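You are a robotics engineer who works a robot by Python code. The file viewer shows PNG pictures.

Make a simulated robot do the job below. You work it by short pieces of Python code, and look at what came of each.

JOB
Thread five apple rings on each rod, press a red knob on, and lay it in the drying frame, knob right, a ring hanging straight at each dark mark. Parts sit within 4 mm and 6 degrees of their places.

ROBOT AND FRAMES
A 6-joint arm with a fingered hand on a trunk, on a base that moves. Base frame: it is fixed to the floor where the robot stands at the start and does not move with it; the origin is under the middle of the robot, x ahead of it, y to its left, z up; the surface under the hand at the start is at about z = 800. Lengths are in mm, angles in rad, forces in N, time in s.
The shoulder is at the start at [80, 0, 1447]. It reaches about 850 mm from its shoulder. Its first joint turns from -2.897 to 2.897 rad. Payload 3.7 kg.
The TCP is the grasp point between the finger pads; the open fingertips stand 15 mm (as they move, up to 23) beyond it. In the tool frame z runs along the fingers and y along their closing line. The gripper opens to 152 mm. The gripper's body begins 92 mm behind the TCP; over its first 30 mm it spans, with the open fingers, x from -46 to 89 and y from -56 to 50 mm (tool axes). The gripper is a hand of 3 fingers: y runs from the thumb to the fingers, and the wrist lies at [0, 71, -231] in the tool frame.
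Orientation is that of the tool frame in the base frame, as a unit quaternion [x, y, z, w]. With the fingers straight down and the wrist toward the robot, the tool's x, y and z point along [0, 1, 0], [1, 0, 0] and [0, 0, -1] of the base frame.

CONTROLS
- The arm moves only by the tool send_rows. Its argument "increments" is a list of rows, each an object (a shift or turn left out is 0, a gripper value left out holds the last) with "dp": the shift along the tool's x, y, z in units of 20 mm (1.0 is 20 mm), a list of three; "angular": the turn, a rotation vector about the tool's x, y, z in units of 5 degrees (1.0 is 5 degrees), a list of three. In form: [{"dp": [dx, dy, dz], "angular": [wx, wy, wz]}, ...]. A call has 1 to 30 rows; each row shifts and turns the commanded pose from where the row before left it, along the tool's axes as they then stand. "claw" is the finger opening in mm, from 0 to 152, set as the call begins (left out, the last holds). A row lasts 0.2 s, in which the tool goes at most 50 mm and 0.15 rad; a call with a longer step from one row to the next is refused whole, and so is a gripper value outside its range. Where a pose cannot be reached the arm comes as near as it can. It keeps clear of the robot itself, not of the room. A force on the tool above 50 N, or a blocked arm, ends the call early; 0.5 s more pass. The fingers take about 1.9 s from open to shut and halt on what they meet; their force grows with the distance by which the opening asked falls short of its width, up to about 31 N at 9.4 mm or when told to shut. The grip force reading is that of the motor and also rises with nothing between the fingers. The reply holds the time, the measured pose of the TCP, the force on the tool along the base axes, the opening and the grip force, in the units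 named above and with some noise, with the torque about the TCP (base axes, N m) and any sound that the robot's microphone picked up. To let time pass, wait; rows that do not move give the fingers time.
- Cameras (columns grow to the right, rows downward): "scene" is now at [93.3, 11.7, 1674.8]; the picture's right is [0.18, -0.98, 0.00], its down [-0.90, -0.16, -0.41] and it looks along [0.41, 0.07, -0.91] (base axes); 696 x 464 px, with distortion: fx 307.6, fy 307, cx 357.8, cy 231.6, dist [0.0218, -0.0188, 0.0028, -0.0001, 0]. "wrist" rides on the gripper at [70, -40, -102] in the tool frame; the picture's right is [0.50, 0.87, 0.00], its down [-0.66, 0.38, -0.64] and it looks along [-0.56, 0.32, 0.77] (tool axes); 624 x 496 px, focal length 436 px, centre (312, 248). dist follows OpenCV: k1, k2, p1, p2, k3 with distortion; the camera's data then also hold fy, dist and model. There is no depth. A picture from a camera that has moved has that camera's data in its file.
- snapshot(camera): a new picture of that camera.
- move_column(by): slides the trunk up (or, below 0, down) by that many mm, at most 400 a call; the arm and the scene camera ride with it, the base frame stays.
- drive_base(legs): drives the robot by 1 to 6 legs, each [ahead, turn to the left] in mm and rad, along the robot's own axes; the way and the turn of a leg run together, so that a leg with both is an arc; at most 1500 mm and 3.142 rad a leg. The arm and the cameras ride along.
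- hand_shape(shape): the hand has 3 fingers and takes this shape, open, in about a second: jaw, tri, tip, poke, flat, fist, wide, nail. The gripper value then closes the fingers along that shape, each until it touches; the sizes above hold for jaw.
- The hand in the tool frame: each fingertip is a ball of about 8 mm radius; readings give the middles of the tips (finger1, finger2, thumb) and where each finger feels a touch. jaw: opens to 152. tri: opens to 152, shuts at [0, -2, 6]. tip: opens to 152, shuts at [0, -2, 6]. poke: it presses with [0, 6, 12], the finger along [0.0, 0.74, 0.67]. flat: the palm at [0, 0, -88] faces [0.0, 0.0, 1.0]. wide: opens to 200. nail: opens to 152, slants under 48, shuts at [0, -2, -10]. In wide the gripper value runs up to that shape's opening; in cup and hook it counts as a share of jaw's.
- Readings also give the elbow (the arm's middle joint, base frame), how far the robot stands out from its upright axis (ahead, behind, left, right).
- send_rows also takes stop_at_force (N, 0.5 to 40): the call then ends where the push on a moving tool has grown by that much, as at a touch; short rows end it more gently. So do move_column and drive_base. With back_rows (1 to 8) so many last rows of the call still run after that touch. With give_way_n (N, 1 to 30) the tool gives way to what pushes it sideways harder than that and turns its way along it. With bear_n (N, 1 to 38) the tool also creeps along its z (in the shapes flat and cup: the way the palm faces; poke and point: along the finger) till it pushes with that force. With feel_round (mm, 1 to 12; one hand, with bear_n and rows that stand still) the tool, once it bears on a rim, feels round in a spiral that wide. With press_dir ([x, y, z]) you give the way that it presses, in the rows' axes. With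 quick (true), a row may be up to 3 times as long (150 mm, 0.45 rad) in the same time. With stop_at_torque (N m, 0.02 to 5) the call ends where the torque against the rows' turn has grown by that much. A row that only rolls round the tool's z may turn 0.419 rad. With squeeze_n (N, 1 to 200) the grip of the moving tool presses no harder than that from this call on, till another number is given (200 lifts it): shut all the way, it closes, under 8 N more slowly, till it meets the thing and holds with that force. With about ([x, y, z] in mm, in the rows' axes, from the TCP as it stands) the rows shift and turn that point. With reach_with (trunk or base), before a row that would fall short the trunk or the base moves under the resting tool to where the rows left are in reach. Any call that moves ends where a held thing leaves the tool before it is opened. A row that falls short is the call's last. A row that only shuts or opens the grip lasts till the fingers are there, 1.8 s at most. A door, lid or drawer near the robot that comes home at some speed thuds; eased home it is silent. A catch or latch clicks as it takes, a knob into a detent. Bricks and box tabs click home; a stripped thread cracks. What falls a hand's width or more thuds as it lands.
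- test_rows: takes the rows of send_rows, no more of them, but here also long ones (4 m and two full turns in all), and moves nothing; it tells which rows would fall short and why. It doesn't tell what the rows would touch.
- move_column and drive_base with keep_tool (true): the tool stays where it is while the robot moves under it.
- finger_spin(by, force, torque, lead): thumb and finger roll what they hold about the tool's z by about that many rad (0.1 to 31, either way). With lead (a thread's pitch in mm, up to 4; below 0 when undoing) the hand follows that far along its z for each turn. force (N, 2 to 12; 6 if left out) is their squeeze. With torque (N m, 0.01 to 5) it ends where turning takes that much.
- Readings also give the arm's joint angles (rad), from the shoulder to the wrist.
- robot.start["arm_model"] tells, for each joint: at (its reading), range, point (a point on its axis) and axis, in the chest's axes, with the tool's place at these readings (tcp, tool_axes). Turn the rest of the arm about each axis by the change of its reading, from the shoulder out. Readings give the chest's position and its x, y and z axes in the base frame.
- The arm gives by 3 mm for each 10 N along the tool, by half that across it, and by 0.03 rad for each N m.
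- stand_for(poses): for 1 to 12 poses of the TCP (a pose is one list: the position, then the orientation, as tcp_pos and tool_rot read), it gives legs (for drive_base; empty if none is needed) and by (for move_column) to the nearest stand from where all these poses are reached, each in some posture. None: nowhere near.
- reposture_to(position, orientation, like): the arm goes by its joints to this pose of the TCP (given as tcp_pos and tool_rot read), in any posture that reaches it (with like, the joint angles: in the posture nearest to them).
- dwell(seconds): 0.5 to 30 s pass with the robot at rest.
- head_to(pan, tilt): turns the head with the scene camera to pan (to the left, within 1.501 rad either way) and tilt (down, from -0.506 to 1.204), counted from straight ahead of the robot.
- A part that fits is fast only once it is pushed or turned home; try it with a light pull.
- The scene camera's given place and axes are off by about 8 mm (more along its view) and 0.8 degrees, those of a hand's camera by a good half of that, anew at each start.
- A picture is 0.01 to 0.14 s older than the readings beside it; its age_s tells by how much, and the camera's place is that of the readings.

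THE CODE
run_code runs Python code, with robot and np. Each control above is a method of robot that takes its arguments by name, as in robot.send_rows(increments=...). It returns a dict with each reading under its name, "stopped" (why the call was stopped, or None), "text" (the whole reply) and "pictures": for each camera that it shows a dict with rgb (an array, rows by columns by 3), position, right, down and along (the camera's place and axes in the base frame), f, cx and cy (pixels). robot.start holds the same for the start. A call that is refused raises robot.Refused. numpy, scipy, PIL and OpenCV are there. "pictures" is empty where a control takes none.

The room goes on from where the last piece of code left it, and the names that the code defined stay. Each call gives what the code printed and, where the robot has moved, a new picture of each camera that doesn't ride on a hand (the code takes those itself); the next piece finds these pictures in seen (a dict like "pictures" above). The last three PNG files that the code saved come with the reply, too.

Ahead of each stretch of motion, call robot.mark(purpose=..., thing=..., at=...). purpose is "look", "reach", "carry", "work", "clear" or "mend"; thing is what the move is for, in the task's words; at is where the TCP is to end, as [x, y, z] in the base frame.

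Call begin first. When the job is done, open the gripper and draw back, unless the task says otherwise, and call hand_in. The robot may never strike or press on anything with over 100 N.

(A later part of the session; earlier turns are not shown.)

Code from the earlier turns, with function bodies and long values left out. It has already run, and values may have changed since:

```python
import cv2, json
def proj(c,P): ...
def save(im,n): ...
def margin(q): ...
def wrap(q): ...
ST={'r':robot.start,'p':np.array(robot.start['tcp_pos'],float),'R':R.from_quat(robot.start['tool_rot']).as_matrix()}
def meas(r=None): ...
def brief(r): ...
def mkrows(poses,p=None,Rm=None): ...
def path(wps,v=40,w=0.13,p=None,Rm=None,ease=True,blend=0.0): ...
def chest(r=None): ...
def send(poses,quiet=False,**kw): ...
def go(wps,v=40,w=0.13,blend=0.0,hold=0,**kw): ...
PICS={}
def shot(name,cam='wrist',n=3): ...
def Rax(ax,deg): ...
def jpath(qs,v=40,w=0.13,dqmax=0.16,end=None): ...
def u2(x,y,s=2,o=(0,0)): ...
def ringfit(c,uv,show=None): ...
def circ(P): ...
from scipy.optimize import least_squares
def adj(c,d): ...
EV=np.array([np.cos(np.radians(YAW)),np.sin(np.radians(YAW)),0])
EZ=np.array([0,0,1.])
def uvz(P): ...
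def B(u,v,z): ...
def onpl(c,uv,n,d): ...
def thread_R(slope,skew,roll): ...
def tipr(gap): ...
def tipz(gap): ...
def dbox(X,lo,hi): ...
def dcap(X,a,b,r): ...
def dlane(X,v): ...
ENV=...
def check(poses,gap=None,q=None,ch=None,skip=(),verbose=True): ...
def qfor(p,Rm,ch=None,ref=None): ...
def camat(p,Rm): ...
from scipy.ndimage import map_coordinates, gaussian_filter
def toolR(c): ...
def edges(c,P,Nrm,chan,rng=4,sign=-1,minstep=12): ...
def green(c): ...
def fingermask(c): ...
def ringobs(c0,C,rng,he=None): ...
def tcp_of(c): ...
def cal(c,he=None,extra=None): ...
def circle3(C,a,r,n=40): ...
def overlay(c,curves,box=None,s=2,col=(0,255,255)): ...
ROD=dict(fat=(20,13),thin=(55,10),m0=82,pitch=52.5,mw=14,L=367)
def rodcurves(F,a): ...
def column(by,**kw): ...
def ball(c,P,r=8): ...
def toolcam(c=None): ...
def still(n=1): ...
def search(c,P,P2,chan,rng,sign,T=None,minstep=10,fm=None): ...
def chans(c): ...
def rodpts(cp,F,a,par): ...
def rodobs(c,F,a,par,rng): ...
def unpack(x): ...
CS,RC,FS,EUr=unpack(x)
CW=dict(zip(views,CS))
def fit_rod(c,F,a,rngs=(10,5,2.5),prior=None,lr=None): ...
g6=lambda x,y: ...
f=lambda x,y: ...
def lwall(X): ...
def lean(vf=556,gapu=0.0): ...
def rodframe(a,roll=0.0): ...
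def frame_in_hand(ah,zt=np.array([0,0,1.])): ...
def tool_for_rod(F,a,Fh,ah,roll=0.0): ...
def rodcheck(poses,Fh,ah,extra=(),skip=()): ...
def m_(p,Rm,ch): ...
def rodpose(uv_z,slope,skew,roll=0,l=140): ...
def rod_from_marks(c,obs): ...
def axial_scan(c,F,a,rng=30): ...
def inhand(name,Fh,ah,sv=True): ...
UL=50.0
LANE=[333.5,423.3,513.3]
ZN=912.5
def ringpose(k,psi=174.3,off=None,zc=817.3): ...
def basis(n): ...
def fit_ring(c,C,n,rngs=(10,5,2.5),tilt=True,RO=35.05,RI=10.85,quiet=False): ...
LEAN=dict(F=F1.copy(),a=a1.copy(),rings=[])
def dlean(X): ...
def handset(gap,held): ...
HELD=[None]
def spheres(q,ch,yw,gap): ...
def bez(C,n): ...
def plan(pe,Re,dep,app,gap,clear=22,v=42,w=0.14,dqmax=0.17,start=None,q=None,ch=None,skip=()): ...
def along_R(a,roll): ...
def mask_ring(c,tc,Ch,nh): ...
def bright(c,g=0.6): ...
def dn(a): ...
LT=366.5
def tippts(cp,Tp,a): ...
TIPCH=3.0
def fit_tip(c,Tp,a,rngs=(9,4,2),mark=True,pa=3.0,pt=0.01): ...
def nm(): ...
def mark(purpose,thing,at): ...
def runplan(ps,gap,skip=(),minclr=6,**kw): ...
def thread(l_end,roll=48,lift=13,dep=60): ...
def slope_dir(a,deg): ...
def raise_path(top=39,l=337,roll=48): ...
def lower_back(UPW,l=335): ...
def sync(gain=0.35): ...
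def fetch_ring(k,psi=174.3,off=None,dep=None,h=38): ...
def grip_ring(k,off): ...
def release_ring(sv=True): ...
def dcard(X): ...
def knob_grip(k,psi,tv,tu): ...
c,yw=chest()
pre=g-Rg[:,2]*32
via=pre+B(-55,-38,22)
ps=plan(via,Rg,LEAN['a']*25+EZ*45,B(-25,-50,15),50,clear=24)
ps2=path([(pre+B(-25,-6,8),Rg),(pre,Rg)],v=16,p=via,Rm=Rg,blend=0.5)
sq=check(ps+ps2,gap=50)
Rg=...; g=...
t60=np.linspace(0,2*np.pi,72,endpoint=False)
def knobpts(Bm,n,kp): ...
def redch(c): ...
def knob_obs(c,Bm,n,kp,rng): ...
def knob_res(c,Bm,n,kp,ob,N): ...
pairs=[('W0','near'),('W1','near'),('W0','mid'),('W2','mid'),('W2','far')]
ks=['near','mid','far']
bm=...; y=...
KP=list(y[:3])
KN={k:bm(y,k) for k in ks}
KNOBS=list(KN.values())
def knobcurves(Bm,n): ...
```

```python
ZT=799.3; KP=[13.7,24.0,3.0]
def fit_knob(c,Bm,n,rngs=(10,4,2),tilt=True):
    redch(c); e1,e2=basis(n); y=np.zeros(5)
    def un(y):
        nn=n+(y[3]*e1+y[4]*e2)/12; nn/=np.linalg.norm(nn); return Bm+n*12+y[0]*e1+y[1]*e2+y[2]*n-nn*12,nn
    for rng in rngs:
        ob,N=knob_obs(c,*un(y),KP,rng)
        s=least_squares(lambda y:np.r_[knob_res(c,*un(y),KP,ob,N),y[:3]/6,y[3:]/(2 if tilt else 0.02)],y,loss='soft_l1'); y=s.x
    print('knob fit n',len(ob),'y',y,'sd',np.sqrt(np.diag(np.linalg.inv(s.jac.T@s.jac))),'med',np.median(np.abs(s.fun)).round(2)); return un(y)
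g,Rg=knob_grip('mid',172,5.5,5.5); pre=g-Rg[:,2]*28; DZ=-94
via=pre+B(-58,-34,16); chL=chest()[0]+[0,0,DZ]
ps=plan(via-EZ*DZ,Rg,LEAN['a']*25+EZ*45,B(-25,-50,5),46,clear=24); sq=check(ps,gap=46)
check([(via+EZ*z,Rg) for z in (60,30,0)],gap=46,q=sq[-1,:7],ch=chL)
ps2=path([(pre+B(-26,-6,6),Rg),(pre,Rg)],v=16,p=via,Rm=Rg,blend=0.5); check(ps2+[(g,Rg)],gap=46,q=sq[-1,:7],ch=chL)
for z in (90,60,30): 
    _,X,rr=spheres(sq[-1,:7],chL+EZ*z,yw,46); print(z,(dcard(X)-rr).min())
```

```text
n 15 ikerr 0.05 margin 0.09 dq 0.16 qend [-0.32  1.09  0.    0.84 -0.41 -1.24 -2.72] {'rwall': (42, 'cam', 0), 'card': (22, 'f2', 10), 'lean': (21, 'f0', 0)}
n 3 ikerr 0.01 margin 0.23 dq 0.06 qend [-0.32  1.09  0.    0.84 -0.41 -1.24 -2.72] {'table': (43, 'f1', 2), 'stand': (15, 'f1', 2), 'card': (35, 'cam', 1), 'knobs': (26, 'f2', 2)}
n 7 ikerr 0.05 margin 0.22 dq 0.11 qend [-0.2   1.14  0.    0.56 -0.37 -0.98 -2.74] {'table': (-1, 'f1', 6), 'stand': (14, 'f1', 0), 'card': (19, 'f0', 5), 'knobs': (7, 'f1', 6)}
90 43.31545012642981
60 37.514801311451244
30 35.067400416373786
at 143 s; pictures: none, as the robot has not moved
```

```python
mark('reach','red knob',g)
runplan(ps,46,claw=46,quiet=True); column(DZ); sync()
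t=robot.test_rows(increments=mkrows(path([(pre+B(-26,-6,6),Rg),(pre,Rg),(g,Rg)],v=16)))['text']; assert 'every row' in t,t
go([(pre+B(-26,-6,6),Rg),(pre,Rg)],v=16,blend=0.5); sync()
n=nm(); shot(n,n=2); tc=toolcam(PICS[n]); p,Rm=meas()
Kt,nk=fit_knob(tc,Rm.T@(KN['mid']-p),Rm.T@EZ,tilt=False); print(Kt,uvz(p+Rm@Kt))
save(overlay(bright(tc,0.8),knobcurves(Kt,nk)),'a.png')
```

```text
n 15 ikerr 0.05 margin 0.09 dq 0.16 qend [-0.32  1.09  0.    0.84 -0.41 -1.24 -2.72] {'rwall': (42, 'cam', 0), 'card': (22, 'f2', 10), 'lean': (21, 'f0', 0)}
t 147.7 p [713.7 148.1 860.2] dcmd [-1.03  1.13 -0.87] rot err deg [-0.01  0.14 -0.06] F [0.0, -0.2, 0.1] gap 46.3 gf 0.0 stop None
chest [0.3, 0.5, 1152.8] [-0.321, 1.08, 0.0, 0.852, -0.412, -1.241, -2.721]
t 149.3 p [743.3  86.6 844.4] dcmd [ 0.5   0.72 -0.67] rot err deg [-0.01  0.14 -0.06] F [0.0, 0.1, -0.4] gap 46.3 gf 0.0 stop None
   {"joints allow a turn about the tool's z of": [0.349, -0.175]}
knob fit n 63 y [-0.8   0.48  1.38  0.01 -0.01] sd [0.14 0.05 0.31 0.02 0.02] med 0.88
[-1.11  1.16 44.12] [-156.9   734.04  800.46]
at 149 s; pictures: scene, a.png
```

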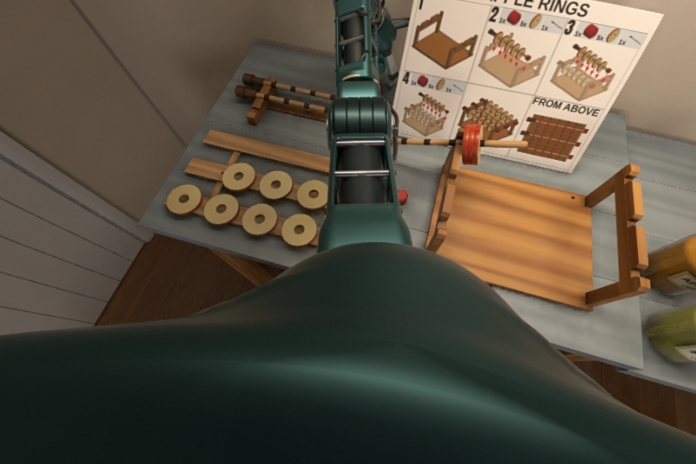

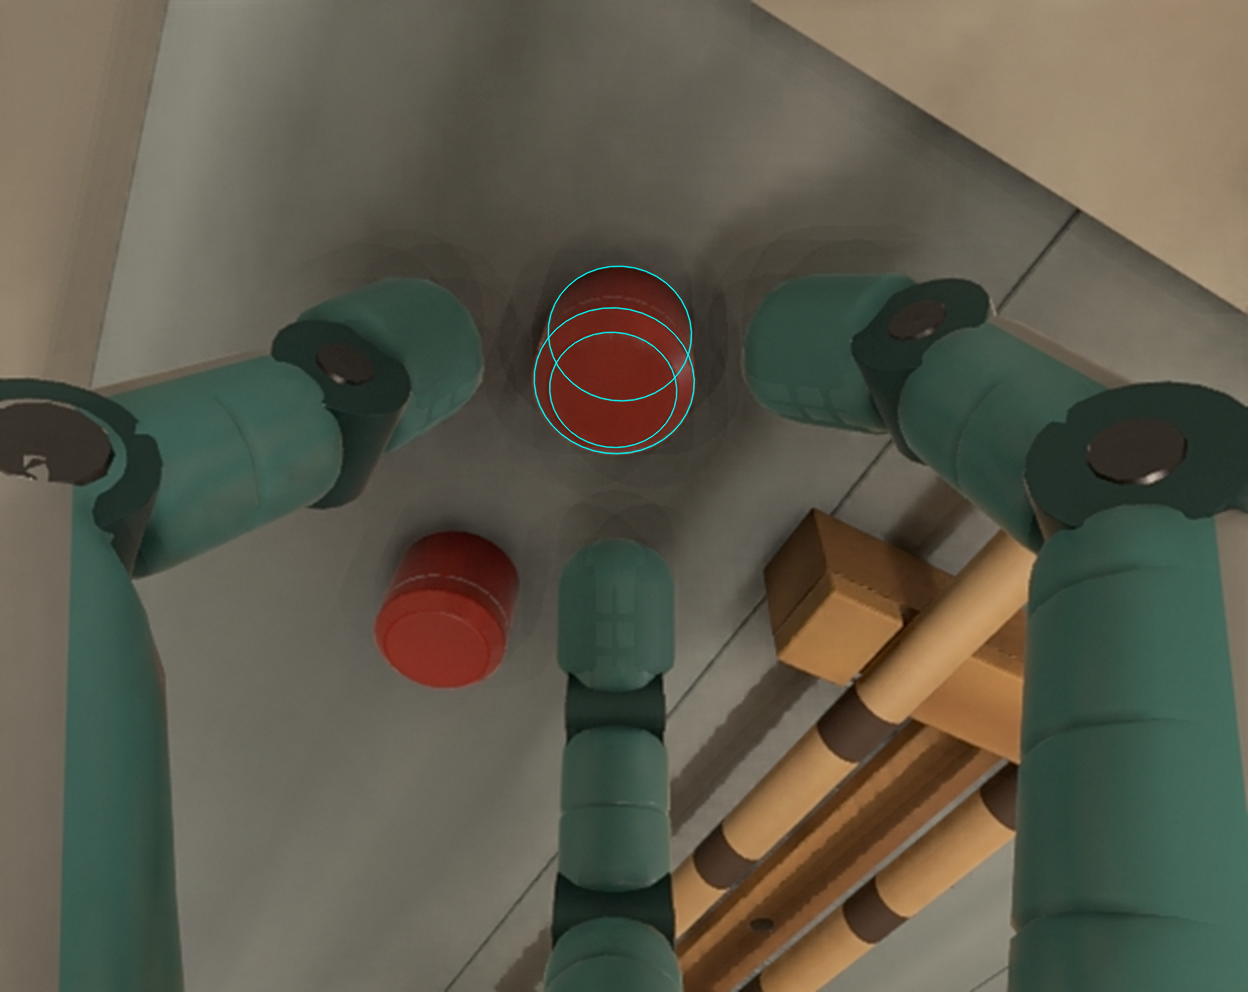

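```python
import inspect
names='meas sync brief send go path still column chest qfor margin fk ik down Rax along_R thread_R dn slope_dir plan runplan check rodcheck spheres mark nm shot avg cal toolcam proj onz onpl tri ortho up bright overlay save circle3 rodcurves knobcurves fit_rod axial_scan inhand fit_ring fit_tip fit_knob tool_for_rod rodpose lean ringpose fetch_ring grip_ring thread release_ring raise_path lower_back knob_grip adj dlane uvz B'.split()
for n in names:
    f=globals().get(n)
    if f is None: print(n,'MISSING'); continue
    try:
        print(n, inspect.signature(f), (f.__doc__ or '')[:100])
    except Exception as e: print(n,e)
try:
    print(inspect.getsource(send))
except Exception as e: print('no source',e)
print(ST.keys()); print(uvz(ST['p'])); print(Kt,nk)
print(LEAN); print(ENV.keys()); print(KN); print(KNOBS); print(LANE,UL,ZN,ZT); print(FS)
```

```text
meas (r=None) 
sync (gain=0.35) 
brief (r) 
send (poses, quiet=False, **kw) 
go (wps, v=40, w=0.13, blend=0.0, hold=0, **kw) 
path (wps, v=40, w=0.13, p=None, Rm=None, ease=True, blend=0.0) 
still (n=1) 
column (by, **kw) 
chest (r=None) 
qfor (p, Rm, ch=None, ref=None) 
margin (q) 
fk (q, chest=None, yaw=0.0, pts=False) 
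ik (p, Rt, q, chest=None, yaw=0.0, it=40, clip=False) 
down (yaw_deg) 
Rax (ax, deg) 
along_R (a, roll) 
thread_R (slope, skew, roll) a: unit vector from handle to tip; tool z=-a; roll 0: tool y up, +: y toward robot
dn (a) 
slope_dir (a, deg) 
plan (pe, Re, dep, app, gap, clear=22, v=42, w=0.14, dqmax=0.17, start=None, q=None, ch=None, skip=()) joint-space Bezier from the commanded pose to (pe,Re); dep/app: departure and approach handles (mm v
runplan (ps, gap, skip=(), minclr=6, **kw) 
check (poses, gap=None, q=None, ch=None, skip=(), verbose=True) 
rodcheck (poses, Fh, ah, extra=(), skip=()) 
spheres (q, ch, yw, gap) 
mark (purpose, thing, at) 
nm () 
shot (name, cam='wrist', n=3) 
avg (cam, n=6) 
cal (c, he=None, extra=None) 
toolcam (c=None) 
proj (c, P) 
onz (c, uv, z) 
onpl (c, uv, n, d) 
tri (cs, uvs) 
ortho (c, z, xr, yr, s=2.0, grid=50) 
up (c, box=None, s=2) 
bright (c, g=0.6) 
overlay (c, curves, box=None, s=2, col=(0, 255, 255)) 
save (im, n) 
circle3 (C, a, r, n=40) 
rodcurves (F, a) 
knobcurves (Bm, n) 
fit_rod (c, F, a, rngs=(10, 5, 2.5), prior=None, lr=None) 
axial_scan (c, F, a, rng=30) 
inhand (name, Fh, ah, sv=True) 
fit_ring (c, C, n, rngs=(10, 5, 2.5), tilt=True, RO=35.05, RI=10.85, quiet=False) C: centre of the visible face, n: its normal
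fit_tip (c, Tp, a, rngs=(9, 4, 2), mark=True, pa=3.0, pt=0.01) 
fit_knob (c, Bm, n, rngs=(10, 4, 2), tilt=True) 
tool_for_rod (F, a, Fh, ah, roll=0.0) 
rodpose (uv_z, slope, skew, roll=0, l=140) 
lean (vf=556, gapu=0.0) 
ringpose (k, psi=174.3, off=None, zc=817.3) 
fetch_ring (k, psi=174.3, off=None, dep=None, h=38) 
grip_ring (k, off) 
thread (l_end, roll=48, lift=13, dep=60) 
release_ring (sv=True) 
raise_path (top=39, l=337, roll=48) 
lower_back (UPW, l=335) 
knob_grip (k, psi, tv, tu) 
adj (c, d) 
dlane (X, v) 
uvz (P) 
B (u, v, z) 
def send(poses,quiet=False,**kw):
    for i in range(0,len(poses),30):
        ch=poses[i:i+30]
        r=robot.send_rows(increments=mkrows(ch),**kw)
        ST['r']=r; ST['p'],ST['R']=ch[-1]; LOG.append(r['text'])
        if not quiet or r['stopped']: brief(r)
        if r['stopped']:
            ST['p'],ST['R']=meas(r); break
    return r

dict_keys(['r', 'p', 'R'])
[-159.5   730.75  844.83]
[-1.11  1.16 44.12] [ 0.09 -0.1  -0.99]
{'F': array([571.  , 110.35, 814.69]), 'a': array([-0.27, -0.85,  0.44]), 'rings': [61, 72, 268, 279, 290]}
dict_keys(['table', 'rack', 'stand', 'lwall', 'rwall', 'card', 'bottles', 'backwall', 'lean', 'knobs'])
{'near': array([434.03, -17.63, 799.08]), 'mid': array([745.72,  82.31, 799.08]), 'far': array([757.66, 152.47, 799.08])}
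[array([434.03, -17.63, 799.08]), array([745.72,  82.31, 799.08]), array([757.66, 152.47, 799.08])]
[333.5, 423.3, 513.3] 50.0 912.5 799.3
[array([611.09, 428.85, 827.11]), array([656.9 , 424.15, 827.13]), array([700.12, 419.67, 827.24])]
at 149 s; pictures: none, as the robot has not moved
```

```python
seenf=set()
for k,f in ENV.items():
    try:
        s=inspect.getsource(f)
        if s not in seenf: print(k,':',s); seenf.add(s)
    except Exception as e: print(k,e)
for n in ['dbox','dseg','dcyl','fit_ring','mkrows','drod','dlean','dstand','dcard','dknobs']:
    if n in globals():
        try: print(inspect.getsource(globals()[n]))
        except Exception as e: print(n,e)
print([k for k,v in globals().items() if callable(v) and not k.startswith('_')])
print(ST['r']['text'])
```

```text
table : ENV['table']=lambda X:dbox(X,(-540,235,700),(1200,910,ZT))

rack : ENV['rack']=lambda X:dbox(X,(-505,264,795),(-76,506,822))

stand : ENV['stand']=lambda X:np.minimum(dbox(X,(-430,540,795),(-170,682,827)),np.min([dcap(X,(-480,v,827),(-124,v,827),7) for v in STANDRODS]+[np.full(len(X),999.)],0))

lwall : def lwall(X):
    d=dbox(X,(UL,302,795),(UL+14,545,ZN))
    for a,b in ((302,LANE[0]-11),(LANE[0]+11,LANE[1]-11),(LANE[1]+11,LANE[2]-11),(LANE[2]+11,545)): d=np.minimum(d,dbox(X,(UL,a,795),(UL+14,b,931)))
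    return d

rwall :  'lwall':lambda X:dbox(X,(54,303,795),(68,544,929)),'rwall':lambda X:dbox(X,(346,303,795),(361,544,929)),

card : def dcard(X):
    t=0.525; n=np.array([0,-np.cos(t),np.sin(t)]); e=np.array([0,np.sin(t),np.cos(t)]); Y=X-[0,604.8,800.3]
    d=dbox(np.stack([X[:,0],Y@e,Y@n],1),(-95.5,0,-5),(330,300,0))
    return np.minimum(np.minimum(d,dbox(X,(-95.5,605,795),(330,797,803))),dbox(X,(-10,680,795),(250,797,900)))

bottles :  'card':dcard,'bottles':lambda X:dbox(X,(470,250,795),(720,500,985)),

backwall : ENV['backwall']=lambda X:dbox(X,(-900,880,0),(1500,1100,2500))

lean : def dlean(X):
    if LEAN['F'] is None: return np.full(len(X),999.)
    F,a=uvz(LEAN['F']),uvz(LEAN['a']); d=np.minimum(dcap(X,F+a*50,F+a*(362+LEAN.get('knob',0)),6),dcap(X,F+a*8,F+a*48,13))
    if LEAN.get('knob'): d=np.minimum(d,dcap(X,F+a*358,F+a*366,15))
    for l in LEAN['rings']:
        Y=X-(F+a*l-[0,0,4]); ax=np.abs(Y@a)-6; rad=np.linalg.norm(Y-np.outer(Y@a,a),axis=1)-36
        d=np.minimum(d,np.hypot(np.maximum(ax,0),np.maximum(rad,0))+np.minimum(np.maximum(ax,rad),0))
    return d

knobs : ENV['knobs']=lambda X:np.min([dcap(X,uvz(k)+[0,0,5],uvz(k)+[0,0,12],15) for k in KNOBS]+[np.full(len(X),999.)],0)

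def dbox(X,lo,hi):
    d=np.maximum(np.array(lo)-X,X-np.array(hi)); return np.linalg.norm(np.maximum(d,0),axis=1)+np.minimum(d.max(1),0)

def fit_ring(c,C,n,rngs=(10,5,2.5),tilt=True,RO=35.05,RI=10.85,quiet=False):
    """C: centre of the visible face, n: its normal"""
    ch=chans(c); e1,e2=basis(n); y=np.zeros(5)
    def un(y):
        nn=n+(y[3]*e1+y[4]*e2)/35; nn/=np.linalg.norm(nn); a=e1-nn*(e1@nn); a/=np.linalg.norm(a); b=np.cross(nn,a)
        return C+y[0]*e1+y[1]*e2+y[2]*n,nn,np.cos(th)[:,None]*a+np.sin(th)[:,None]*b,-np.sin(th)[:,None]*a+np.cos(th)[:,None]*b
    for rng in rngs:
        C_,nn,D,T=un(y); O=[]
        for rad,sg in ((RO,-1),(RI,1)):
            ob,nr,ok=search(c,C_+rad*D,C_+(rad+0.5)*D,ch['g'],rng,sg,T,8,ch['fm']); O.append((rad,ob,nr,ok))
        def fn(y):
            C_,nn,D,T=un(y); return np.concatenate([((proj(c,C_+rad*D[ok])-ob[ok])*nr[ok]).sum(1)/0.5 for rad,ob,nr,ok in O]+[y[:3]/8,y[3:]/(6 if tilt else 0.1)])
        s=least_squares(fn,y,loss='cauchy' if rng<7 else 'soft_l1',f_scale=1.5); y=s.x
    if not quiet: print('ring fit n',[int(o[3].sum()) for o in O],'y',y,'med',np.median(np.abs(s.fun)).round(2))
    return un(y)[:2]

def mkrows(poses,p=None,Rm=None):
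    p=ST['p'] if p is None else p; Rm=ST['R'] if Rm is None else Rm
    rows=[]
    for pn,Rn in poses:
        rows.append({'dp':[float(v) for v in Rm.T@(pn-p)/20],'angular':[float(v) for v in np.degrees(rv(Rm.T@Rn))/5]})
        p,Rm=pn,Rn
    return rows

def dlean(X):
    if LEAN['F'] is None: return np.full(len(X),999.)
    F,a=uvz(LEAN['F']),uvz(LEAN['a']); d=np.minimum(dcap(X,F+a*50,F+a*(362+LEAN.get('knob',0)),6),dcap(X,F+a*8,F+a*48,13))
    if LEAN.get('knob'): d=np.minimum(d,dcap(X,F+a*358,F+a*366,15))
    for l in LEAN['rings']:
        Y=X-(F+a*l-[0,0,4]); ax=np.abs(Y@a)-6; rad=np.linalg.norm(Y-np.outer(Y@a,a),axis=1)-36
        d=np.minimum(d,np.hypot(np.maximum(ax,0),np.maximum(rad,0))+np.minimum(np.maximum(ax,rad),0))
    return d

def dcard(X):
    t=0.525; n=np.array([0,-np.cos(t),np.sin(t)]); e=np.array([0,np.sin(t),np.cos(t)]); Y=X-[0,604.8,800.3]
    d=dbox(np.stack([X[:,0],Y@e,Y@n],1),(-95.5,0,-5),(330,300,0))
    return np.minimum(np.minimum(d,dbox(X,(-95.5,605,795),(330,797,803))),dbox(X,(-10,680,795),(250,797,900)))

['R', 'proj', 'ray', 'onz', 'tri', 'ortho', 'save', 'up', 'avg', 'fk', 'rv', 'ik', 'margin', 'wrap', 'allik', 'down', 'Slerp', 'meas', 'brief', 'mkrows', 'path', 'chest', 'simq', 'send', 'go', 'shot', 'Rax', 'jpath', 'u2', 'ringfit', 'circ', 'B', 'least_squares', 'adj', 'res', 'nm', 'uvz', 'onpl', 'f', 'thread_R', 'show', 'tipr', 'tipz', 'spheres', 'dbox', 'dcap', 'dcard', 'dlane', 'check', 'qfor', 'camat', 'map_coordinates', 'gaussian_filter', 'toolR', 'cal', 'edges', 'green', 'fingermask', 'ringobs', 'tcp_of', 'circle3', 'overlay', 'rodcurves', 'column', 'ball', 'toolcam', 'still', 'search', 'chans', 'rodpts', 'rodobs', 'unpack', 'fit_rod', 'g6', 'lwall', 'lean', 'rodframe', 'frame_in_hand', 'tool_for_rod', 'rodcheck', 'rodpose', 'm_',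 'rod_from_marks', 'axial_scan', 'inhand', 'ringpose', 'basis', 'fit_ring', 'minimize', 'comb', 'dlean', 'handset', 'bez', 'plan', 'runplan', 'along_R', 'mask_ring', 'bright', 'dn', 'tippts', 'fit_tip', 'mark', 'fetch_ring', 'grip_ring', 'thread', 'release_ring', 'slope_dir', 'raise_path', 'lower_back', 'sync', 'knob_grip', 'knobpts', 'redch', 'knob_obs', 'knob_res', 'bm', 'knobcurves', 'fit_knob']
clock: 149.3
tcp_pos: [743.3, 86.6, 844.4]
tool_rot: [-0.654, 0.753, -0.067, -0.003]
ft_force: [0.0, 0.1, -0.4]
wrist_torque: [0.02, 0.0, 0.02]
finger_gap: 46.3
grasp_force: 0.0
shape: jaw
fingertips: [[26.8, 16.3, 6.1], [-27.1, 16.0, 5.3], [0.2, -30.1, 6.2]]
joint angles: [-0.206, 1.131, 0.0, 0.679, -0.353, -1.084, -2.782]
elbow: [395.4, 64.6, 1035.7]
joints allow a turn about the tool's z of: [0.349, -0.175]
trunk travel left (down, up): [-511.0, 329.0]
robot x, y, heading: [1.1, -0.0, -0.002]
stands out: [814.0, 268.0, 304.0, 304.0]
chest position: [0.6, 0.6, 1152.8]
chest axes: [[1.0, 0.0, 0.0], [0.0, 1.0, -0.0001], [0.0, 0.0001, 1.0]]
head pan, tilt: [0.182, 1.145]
at 149 s; pictures: none, as the robot has not moved
```

```python
c=shot('k0',n=2); tc=toolcam(c)
save(overlay(bright(tc),knobcurves(Kt,nk)+[np.array([0,0,6.])]),'a.png')
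print(KP,LT,ROD)
```

```text
[13.7, 24.0, 3.0] 366.5 {'fat': (22, 13), 'thin': (56, 10), 'm0': 82.4, 'pitch': 52.0, 'mw': 14, 'L': 366.5}
at 149 s; pictures: a.png
```

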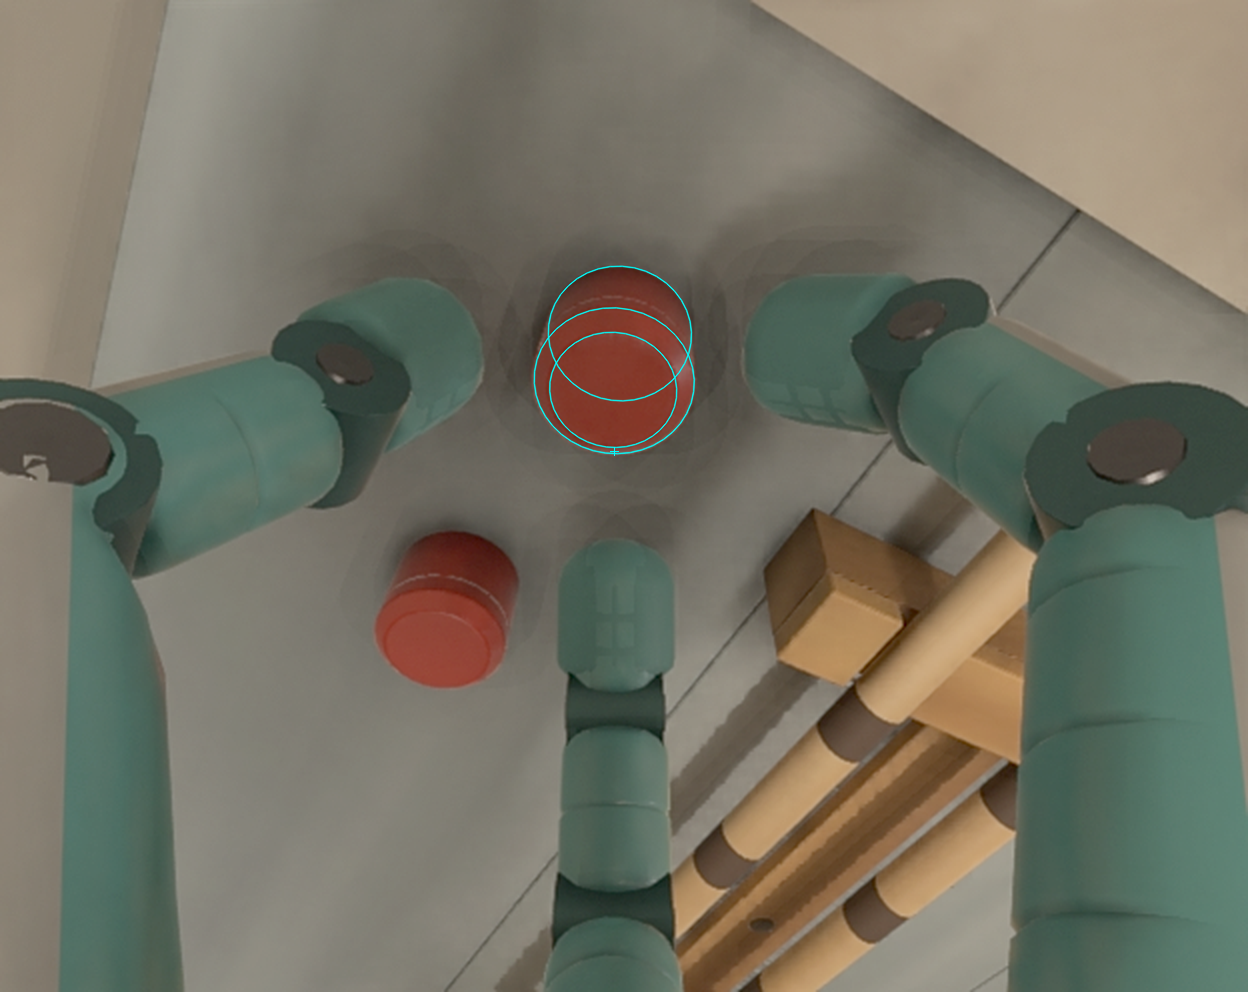

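```python
d=Kt+nk*13.5-np.array([0,0,6.]); print(d)
tgt=ST['p']+ST['R']@d
ps=path([(tgt,None)],v=12); check(ps,gap=46,skip=('knobs',))
send(ps,quiet=True)
r=send(still(5),claw=10,squeeze_n=22)
print(r['text'])
c=shot('k1',n=2); tc=toolcam(c)
Kh,nh=fit_knob(tc,Kt-d,nk); print(Kh,nh)
save(overlay(bright(tc),knobcurves(Kh,nh)),'a.png')
```

```text
[ 0.15 -0.15 24.74]
n 4 ikerr 0.05 margin 0.22 dq 0.03 qend [-0.2   1.12  0.    0.6  -0.37 -1.   -2.75] {'table': (2, 'f1', 3), 'stand': (17, 'f1', 3), 'card': (21, 'f0', 0)}
t 152.2 p [744.5  83.5 819.9] dcmd [-0.71  0.13 -0.44] rot err deg [-0.    0.1  -0.04] F [0.0, 0.1, 0.2] gap 25.4 gf 21.7 stop None
   {'mean force': [-0.02, -0.14, -0.06], 'touch': [[12.2, 7.2, 4.0], [-11.5, 7.1, 5.1], [0.0, -13.7, 4.1]], "joints allow a turn about the tool's z of": [0.175, -0.175]}
clock: 152.2
tcp_pos: [744.5, 83.5, 819.9]
tool_rot: [-0.654, 0.753, -0.067, -0.003]
ft_force: [0.0, 0.1, 0.2]
mean force: [-0.02, -0.14, -0.06]
wrist_torque: [-0.02, -0.04, -0.02]
finger_gap: 25.4
grasp_force: 21.7
shape: jaw
fingertips: [[17.7, 9.3, 5.0], [-16.0, 9.0, 5.8], [0.1, -18.1, 4.2]]
touch: [[12.2, 7.2, 4.0], [-11.5, 7.1, 5.1], [0.0, -13.7, 4.1]]
joint angles: [-0.201, 1.131, 0.0, 0.588, -0.368, -1.0, -2.751]
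elbow: [396.2, 64.9, 1039.6]
joints allow a turn about the tool's z of: [0.175, -0.175]
trunk travel left (down, up): [-511.0, 329.0]
robot x, y, heading: [1.1, -0.0, -0.002]
stands out: [808.0, 268.0, 304.0, 304.0]
chest position: [0.7, 0.5, 1152.8]
chest axes: [[1.0, 0.0, -0.0001], [0.0, 1.0, 0.0], [0.0001, 0.0, 1.0]]
head pan, tilt: [0.182, 1.145]
knob fit n 28 y [ 1.61 -0.45  2.65 -0.22 -0.48] sd [0.47 0.08 0.61 0.46 0.15] med 0.47
[ 0.66  0.33 16.97] [ 0.09 -0.05 -0.99]
at 152 s; pictures: scene, a.png
```

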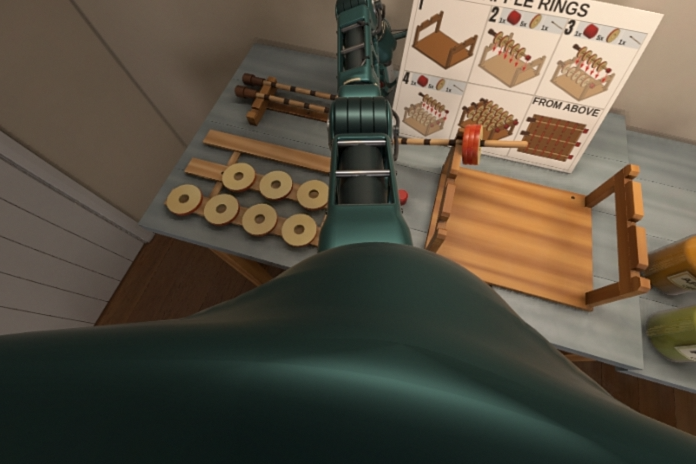

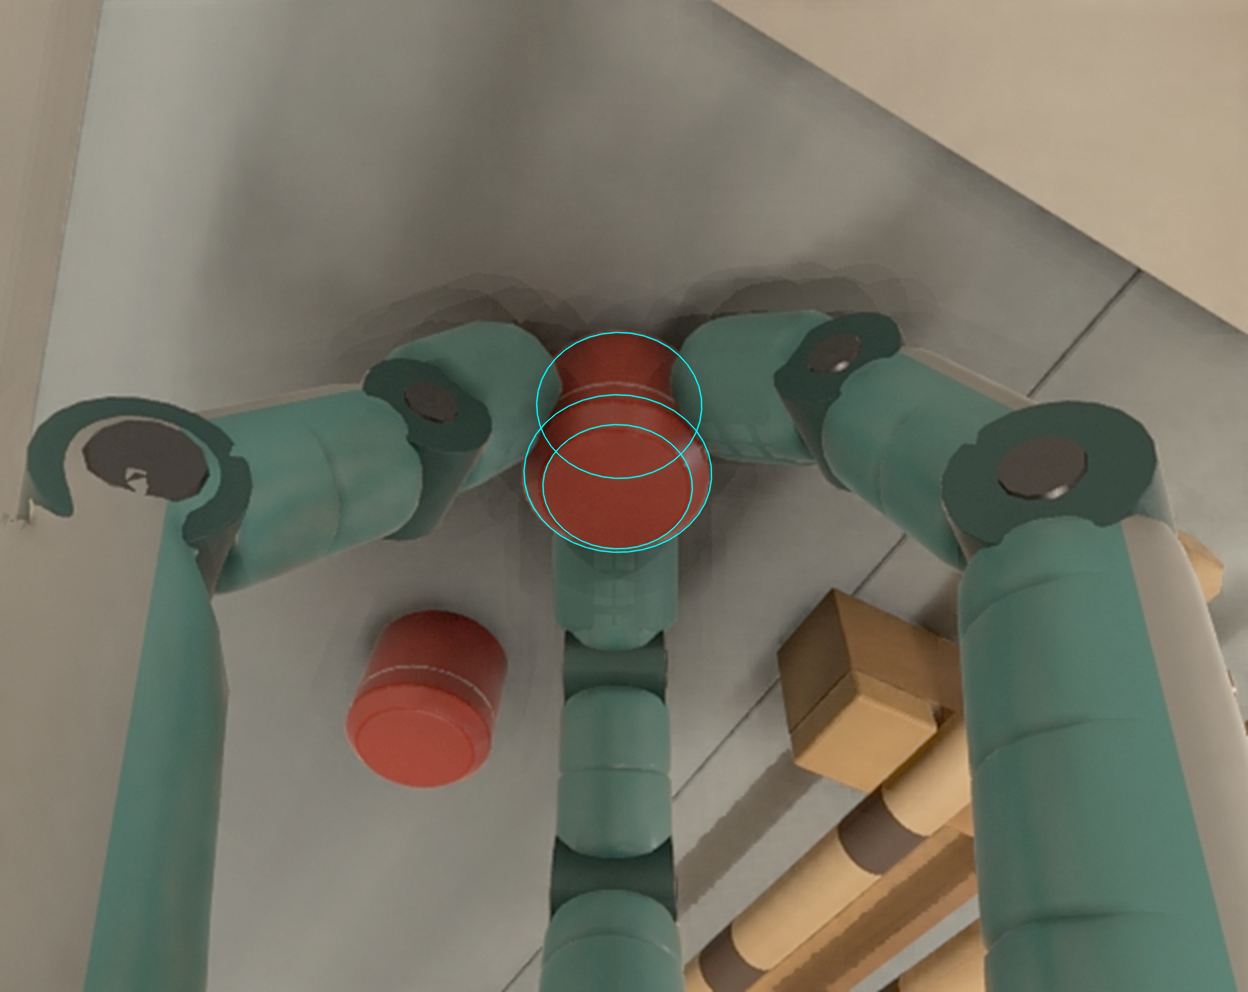

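```python
HELD[0]='knob'; KNOBS[:]=[KN['near'],KN['far']]
F,a=LEAN['F'],LEAN['a']
mark('carry','red knob',F+a*(LT+10))
ps=path([(pre,Rg),(pre+B(-26,-6,6),Rg),(via,Rg)],v=24,blend=0.4); sq=check(ps,gap=25)
c0=chest()[0]
for dz in (0,40,80,120,160,190):
    check([(via+EZ*dz,Rg)],gap=25,q=sq[-1,:7],ch=c0+EZ*dz)
send(ps); print(ST['r'].get('touch'))
column(190)
c=shot('k2',n=3); tc=toolcam(c)
Kh,nh=fit_knob(tc,Kh,nh); print(Kh,nh)
save(overlay(bright(tc),knobcurves(Kh,nh),box=(200,120,420,320),s=5),'a.png')
```

```text
n 5 ikerr 0.02 margin 0.23 dq 0.11 qend [-0.32  1.07  0.    0.86 -0.41 -1.24 -2.73] {'table': (8, 'knob', 0), 'stand': (13, 'knob', 4), 'card': (19, 'cam', 1), 'knobs': (21, 'knob', 2)}
n 1 ikerr 0.0 margin 0.28 dq 0 qend [-0.32  1.07  0.    0.86 -0.41 -1.24 -2.73] {'table': (37, 'knob', 0), 'stand': (13, 'knob', 0), 'card': (36, 'cam', 0), 'knobs': (28, 'knob', 0)}
n 1 ikerr 0.0 margin 0.28 dq 0 qend [-0.32  1.07  0.    0.86 -0.41 -1.24 -2.73] {'card': (35, 'cam', 0)}
n 1 ikerr 0.0 margin 0.28 dq 0 qend [-0.32  1.07  0.    0.86 -0.41 -1.24 -2.73] {'card': (41, 'cam', 0)}
n 1 ikerr 0.0 margin 0.28 dq 0 qend [-0.32  1.07  0.    0.86 -0.41 -1.24 -2.73] {}
n 1 ikerr 0.0 margin 0.28 dq 0 qend [-0.32  1.07  0.    0.86 -0.41 -1.24 -2.73] {}
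n 1 ikerr 0.0 margin 0.28 dq 0 qend [-0.32  1.07  0.    0.86 -0.41 -1.24 -2.73] {}
t 153.6 p [713.6 148.  862. ] dcmd [-1.13  1.03  0.93] rot err deg [-0.1  -0.1  -0.05] F [-0.1, 0.2, -0.5] gap 25.4 gf 21.9 stop None
   {'touch': [[11.1, 7.4, 5.9], [-10.6, 6.9, 4.8], [-0.8, -12.5, 5.5]], "joints allow a turn about the tool's z of": [0.524, -0.175]}
[[11.1, 7.4, 5.9], [-10.6, 6.9, 4.8], [-0.8, -12.5, 5.5]]
t 156.8 p [ 713.2  148.  1051.1] dcmd [-1.53  1.03  0.03] rot err deg [0.16 0.14 0.04] F [-1.2, -0.6, -0.3] gap 25.2 gf 22.4 stop None
   {'touch': [[12.0, 7.2, 4.9], [-10.7, 7.6, 4.7], [0.3, -12.9, 5.3]]}
chest [0.3, -0.7, 1338.4] [-0.321, 1.08, 0.0, 0.866, -0.41, -1.255, -2.726]
knob fit n 30 y [-0.86  0.14 -1.19 -1.18 -0.3 ] sd [0.38 0.08 0.51 0.42 0.15] med 0.4
[ 0.68 -0.13 18.13] [ 0.01  0.01 -1.  ]
at 157 s; pictures: scene, a.png
```

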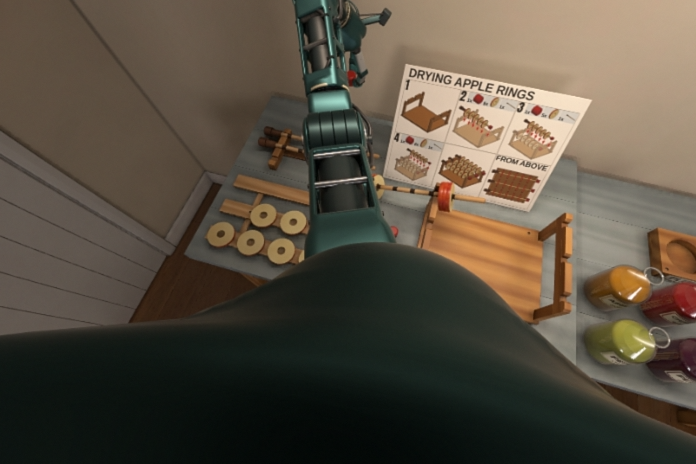

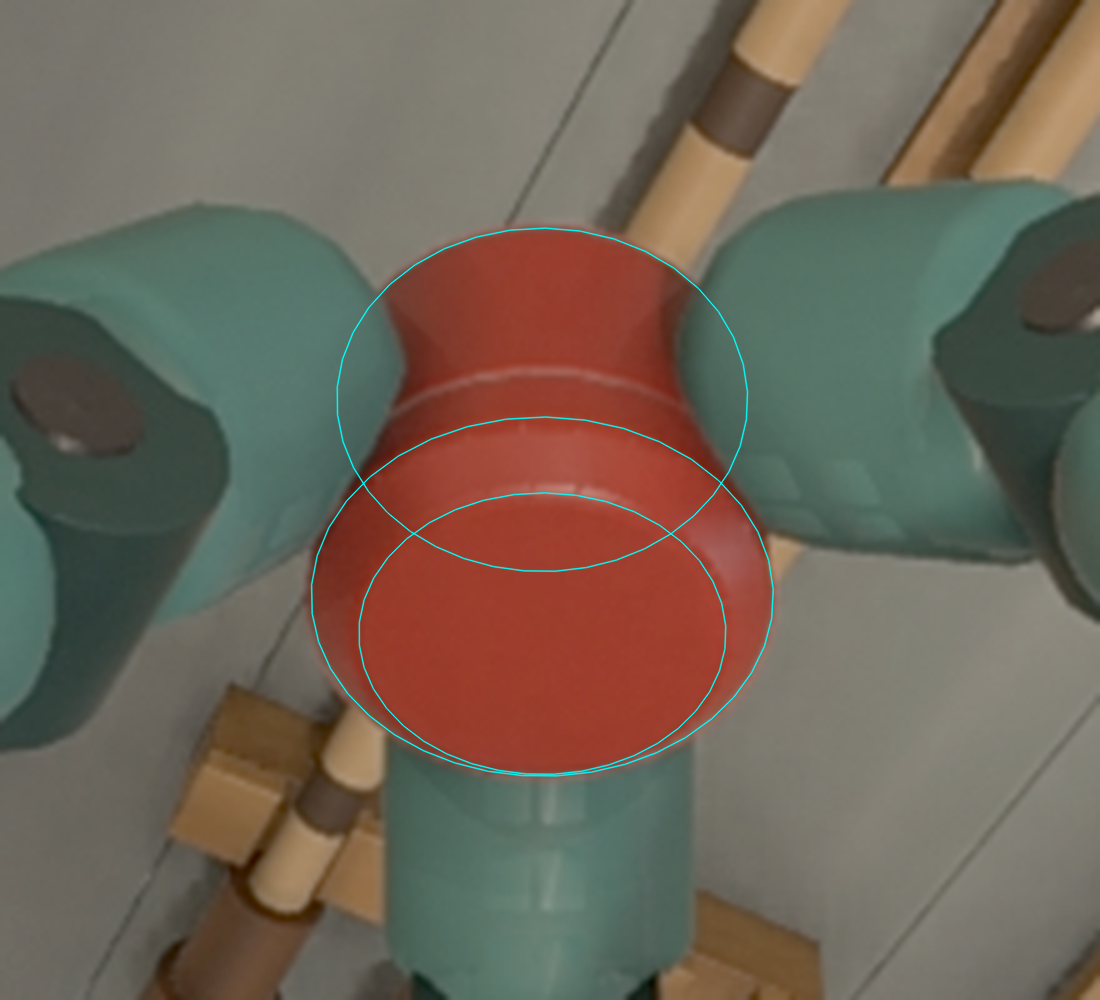

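```python
sync()
F,a=LEAN['F'],LEAN['a']; Rt=along_R(a,48)
pe=F+a*(LT+18+44)
ps=plan(pe,Rt,-EV*60+EZ*20,a*50,25,v=42,w=0.14)
r=runplan(ps,25); sync()
c=shot('k3',n=3); tc=toolcam(c); p,Rm=meas()
Kh,nh=fit_knob(tc,Kh,nh); print(Kh,nh)
Tt,at=fit_tip(tc,Rm.T@(F+a*LT-p),Rm.T@a,mark=False); print('tip in tool',Tt,at,'world',uvz(p+Rm@Tt),uvz(F+a*LT))
save(overlay(bright(tc),knobcurves(Kh,nh)+[circle3(Tt-at*TIPCH,at,5.9),circle3(Tt,at,3.7),circle3(Tt-at*60,at,5.9)],box=(170,40,470,320),s=4),'a.png')
```

```text
n 14 ikerr 0.05 margin 0.23 dq 0.16 qend [ 1.    0.66  0.    1.27  0.78 -1.78 -2.58] {'rwall': (28, 'cam', 13), 'card': (29, 'f2', 3), 'lean': (23, 'f0', 10)}
t 160.1 p [ 454.1 -253.7 1003. ] dcmd [ 0.14  2.12 -0.99] rot err deg [-0.05 -0.23  0.04] F [-0.5, -0.4, -0.1] gap 25.3 gf 22.2 stop None
   {'touch': [[11.9, 7.8, 4.5], [-11.1, 5.3, 5.3], [-0.1, -14.9, 5.9]], "joints allow a turn about the tool's z of": [0.524, -0.349]}
knob fit n 30 y [0.25 0.35 0.41 0.08 0.01] sd [0.36 0.09 0.37 0.43 0.12] med 0.11
[ 0.73 -0.52 17.72] [ 0.02  0.   -1.  ]
tip fit n [0, 4, 9] y [-0.67 -1.43  0.63 -0.    0.1 ] sd [2.06 1.15 0.19 1.   0.97] med 0.22
tip in tool [-1.82 -0.48 60.38] [-0.01 -0.   -1.  ] world [154.25 490.04 977.28] [155.07 488.71 976.6 ]
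at 160 s; pictures: scene, a.png
```

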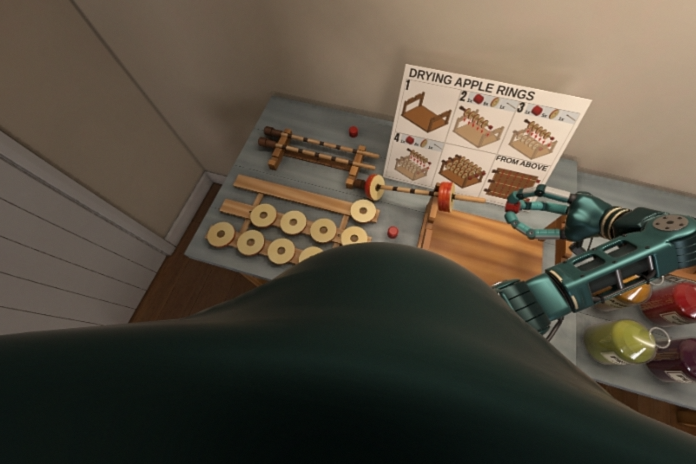

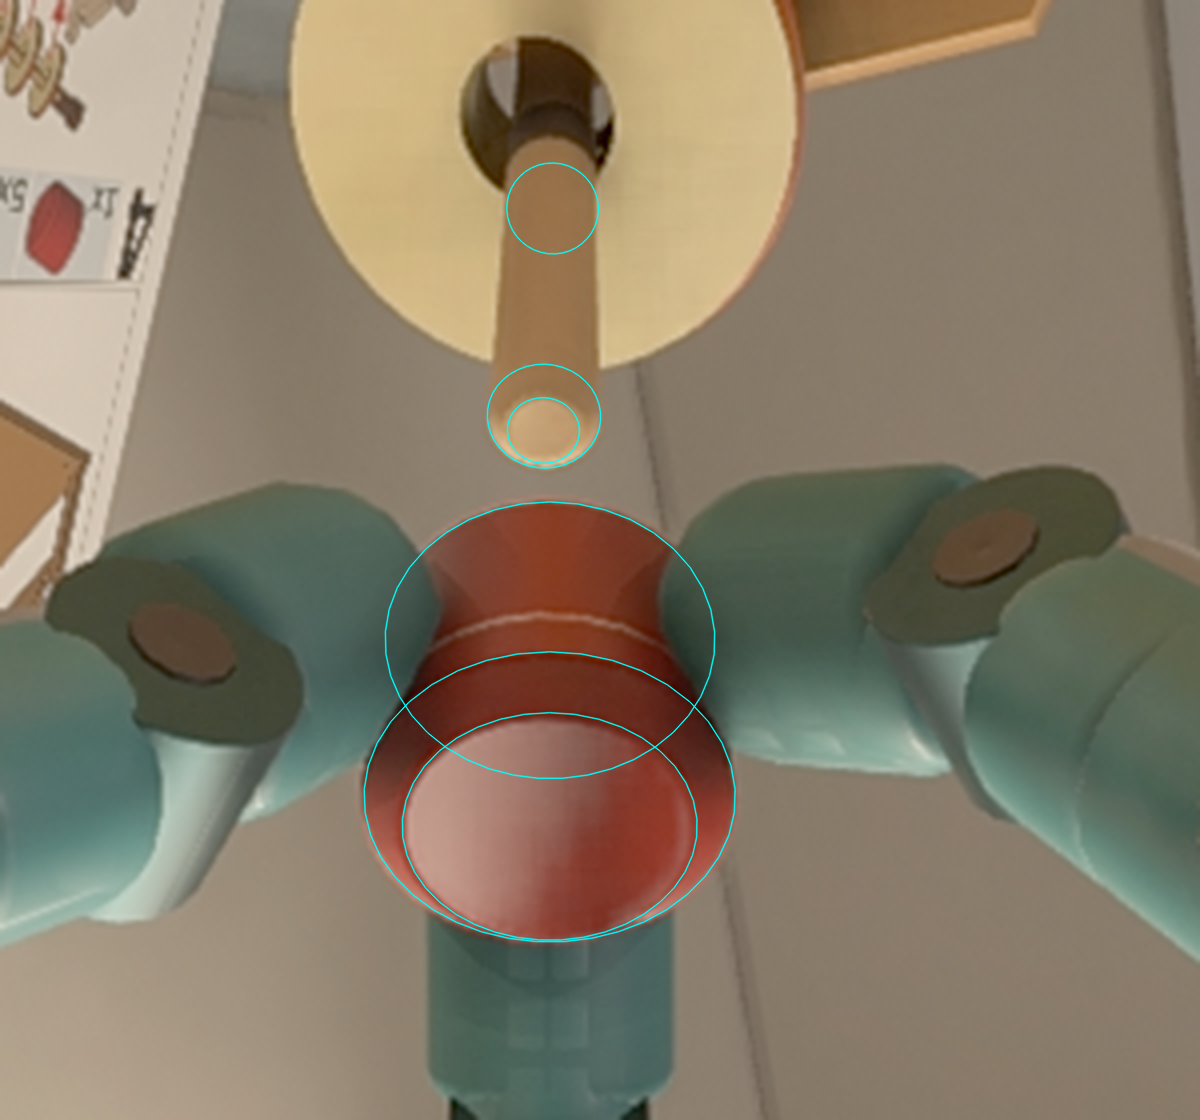

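```python
Tprior=Rm.T@(F+a*LT-p); print(Tprior)
Te=0.65*Tt+0.35*Tprior
mark('work','red knob',F+a*(LT+2))
P0,R0k=ST['p'].copy(),ST['R'].copy()
def kpose(depth): return P0+R0k@(Te-Kh-at*depth)
send(path([(kpose(-20),None),(kpose(-4),None)],v=16),quiet=True)
r=send(path([(kpose(6),None)],v=3.5,ease=False)+[(kpose(6),R0k)]*2,stop_at_force=10)
p,Rm=meas(); print('depth',(R0k.T@(p-P0))[2]-(Te-Kh)[2],'F tool',Rm.T@np.array(r.get('mean force',r['ft_force'])))
c=shot('k4',n=3); tc=toolcam(c)
K2,n2=fit_knob(tc,Kh,nh); print(K2,n2)
save(overlay(bright(tc),knobcurves(K2,n2),box=(150,0,490,320),s=3),'a.png')
```

```text
[-0.26 -0.36 59.71]
t 162.9 p [ 467.8 -214.4  984.6] dcmd [-0.85 -0.96  0.97] rot err deg [-0.01 -0.26 -0.02] F [0.4, 0.4, -0.3] gap 25.3 gf 22.2 stop None
   {'mean force': [-0.09, 0.07, -0.16], 'touch': [[12.1, 6.4, 4.6], [-10.9, 6.2, 5.0], [-0.4, -13.6, 4.7]], "joints allow a turn about the tool's z of": [0.698, -0.524]}
depth 4.516565119619521 F tool [ 0.17 -0.    0.11]
knob fit n 30 y [-0.15 -0.03 -0.08 -0.07 -0.03] sd [0.43 0.09 0.46 0.45 0.14] med 0.43
[ 0.65 -0.49 17.79] [ 0.01  0.01 -1.  ]
at 163 s; pictures: scene, a.png
```

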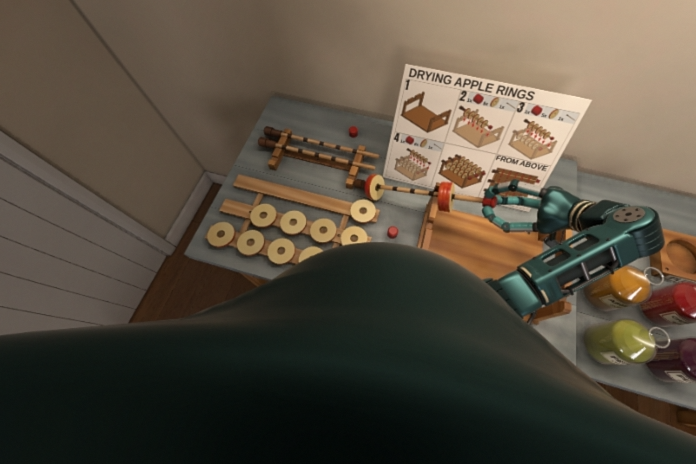

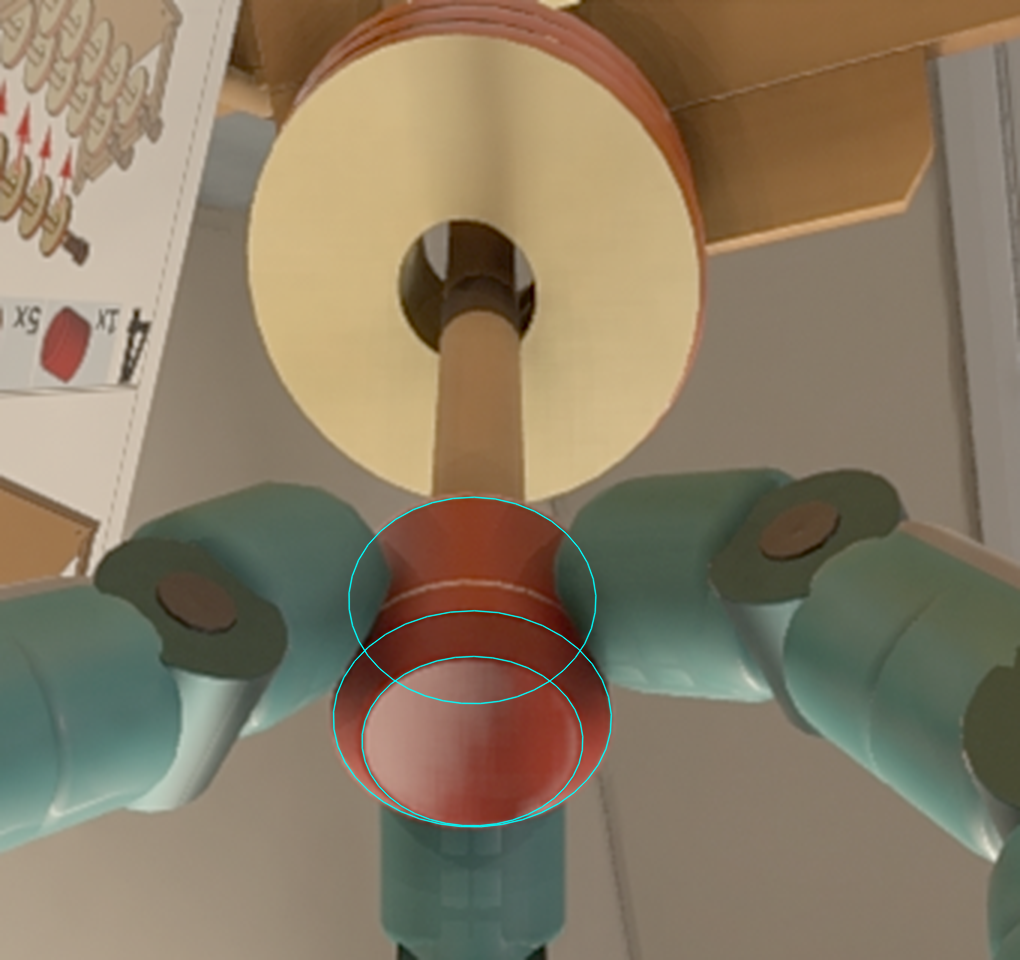

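```python
def markz(tc,T0,at):
    # axial place of the near edge of the last mark, in the tool frame
    ch=chans(tc); out=[]
    for z in np.arange(45,110,0.25):
        C=T0-at*(z-T0[2]); e1=tc['position']-C; e1-=(e1@at)*at; e1/=np.linalg.norm(e1); e2=np.cross(at,e1)
        P=np.array([C+5.9*(np.cos(t)*e1+np.sin(t)*e2) for t in (-0.4,0,0.4)]); uv=proj(tc,P)
        out.append((z,map_coordinates(ch['r'],[uv[:,1],uv[:,0]],order=1).mean()))
    out=np.array(out); g=np.gradient(out[:,1]); return out[g.argmin(),0]
print('mark edge z',markz(tc,Kh,at),'-> depth',Kh[2]+LT-297.3-markz(tc,Kh,at))
r=send(path([(kpose(17),None)],v=3.5,ease=False)+[(kpose(17),R0k)]*2,stop_at_force=14)
p,Rm=meas(); print('depth',(R0k.T@(p-P0))[2]-(Te-Kh)[2],'F tool',Rm.T@np.array(r.get('mean force',r['ft_force'])))
c=shot('k5',n=3); tc=toolcam(c)
K2,n2=fit_knob(tc,Kh,nh); print(K2,n2)
print('mark edge z',markz(tc,K2,at),'-> depth',K2[2]+LT-297.3-markz(tc,K2,at))
save(overlay(bright(tc),knobcurves(K2,n2),box=(150,0,490,320),s=3),'a.png'); print(r['text'])
```

```text
mark edge z 85.0 -> depth 1.9180595593626322
t 164.6 p [ 470.3 -205.4  979.2] dcmd [-1.3  -1.36  0.46] rot err deg [-0.01 -0.26 -0.02] F [0.2, 0.1, -0.5] gap 25.3 gf 21.7 stop None
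   {'mean force': [0.21, -0.04, 0.29], 'touch': [[12.3, 7.5, 4.8], [-11.0, 5.7, 5.0], [-0.2, -13.5, 5.2]], "joints allow a turn about the tool's z of": [0.698, -0.524]}
depth 15.275616534319951 F tool [-0.34  0.02 -0.1 ]
knob fit n 28 y [-0.34 -0.03 -0.33 -0.24 -0.01] sd [0.38 0.09 0.41 0.47 0.16] med 0.23
[ 0.64 -0.46 18.04] [-0.    0.01 -1.  ]
mark edge z 74.75 -> depth 12.492179332933176
clock: 164.6
tcp_pos: [470.3, -205.4, 979.2]
tool_rot: [-0.223, 0.819, 0.443, 0.289]
ft_force: [0.2, 0.1, -0.5]
mean force: [0.21, -0.04, 0.29]
wrist_torque: [0.0, -0.03, 0.02]
finger_gap: 25.3
grasp_force: 21.7
shape: jaw
fingertips: [[16.0, 9.1, 4.8], [-16.0, 9.0, 5.8], [0.1, -18.1, 4.2]]
touch: [[12.3, 7.5, 4.8], [-11.0, 5.7, 5.0], [-0.2, -13.5, 5.2]]
joint angles: [0.911, 0.541, 0.0, 1.388, 0.761, -1.717, -2.522]
elbow: [204.1, -163.0, 1064.7]
joints allow a turn about the tool's z of: [0.698, -0.524]
trunk travel left (down, up): [-701.0, 139.0]
robot x, y, heading: [1.1, -0.0, -0.002]
stands out: [509.0, 268.0, 304.0, 426.0]
chest position: [-0.0, -1.1, 1338.4]
chest axes: [[1.0, 0.0, 0.0], [0.0, 1.0, 0.0001], [0.0, -0.0001, 1.0]]
head pan, tilt: [0.182, 1.145]
at 165 s; pictures: scene, a.png
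```

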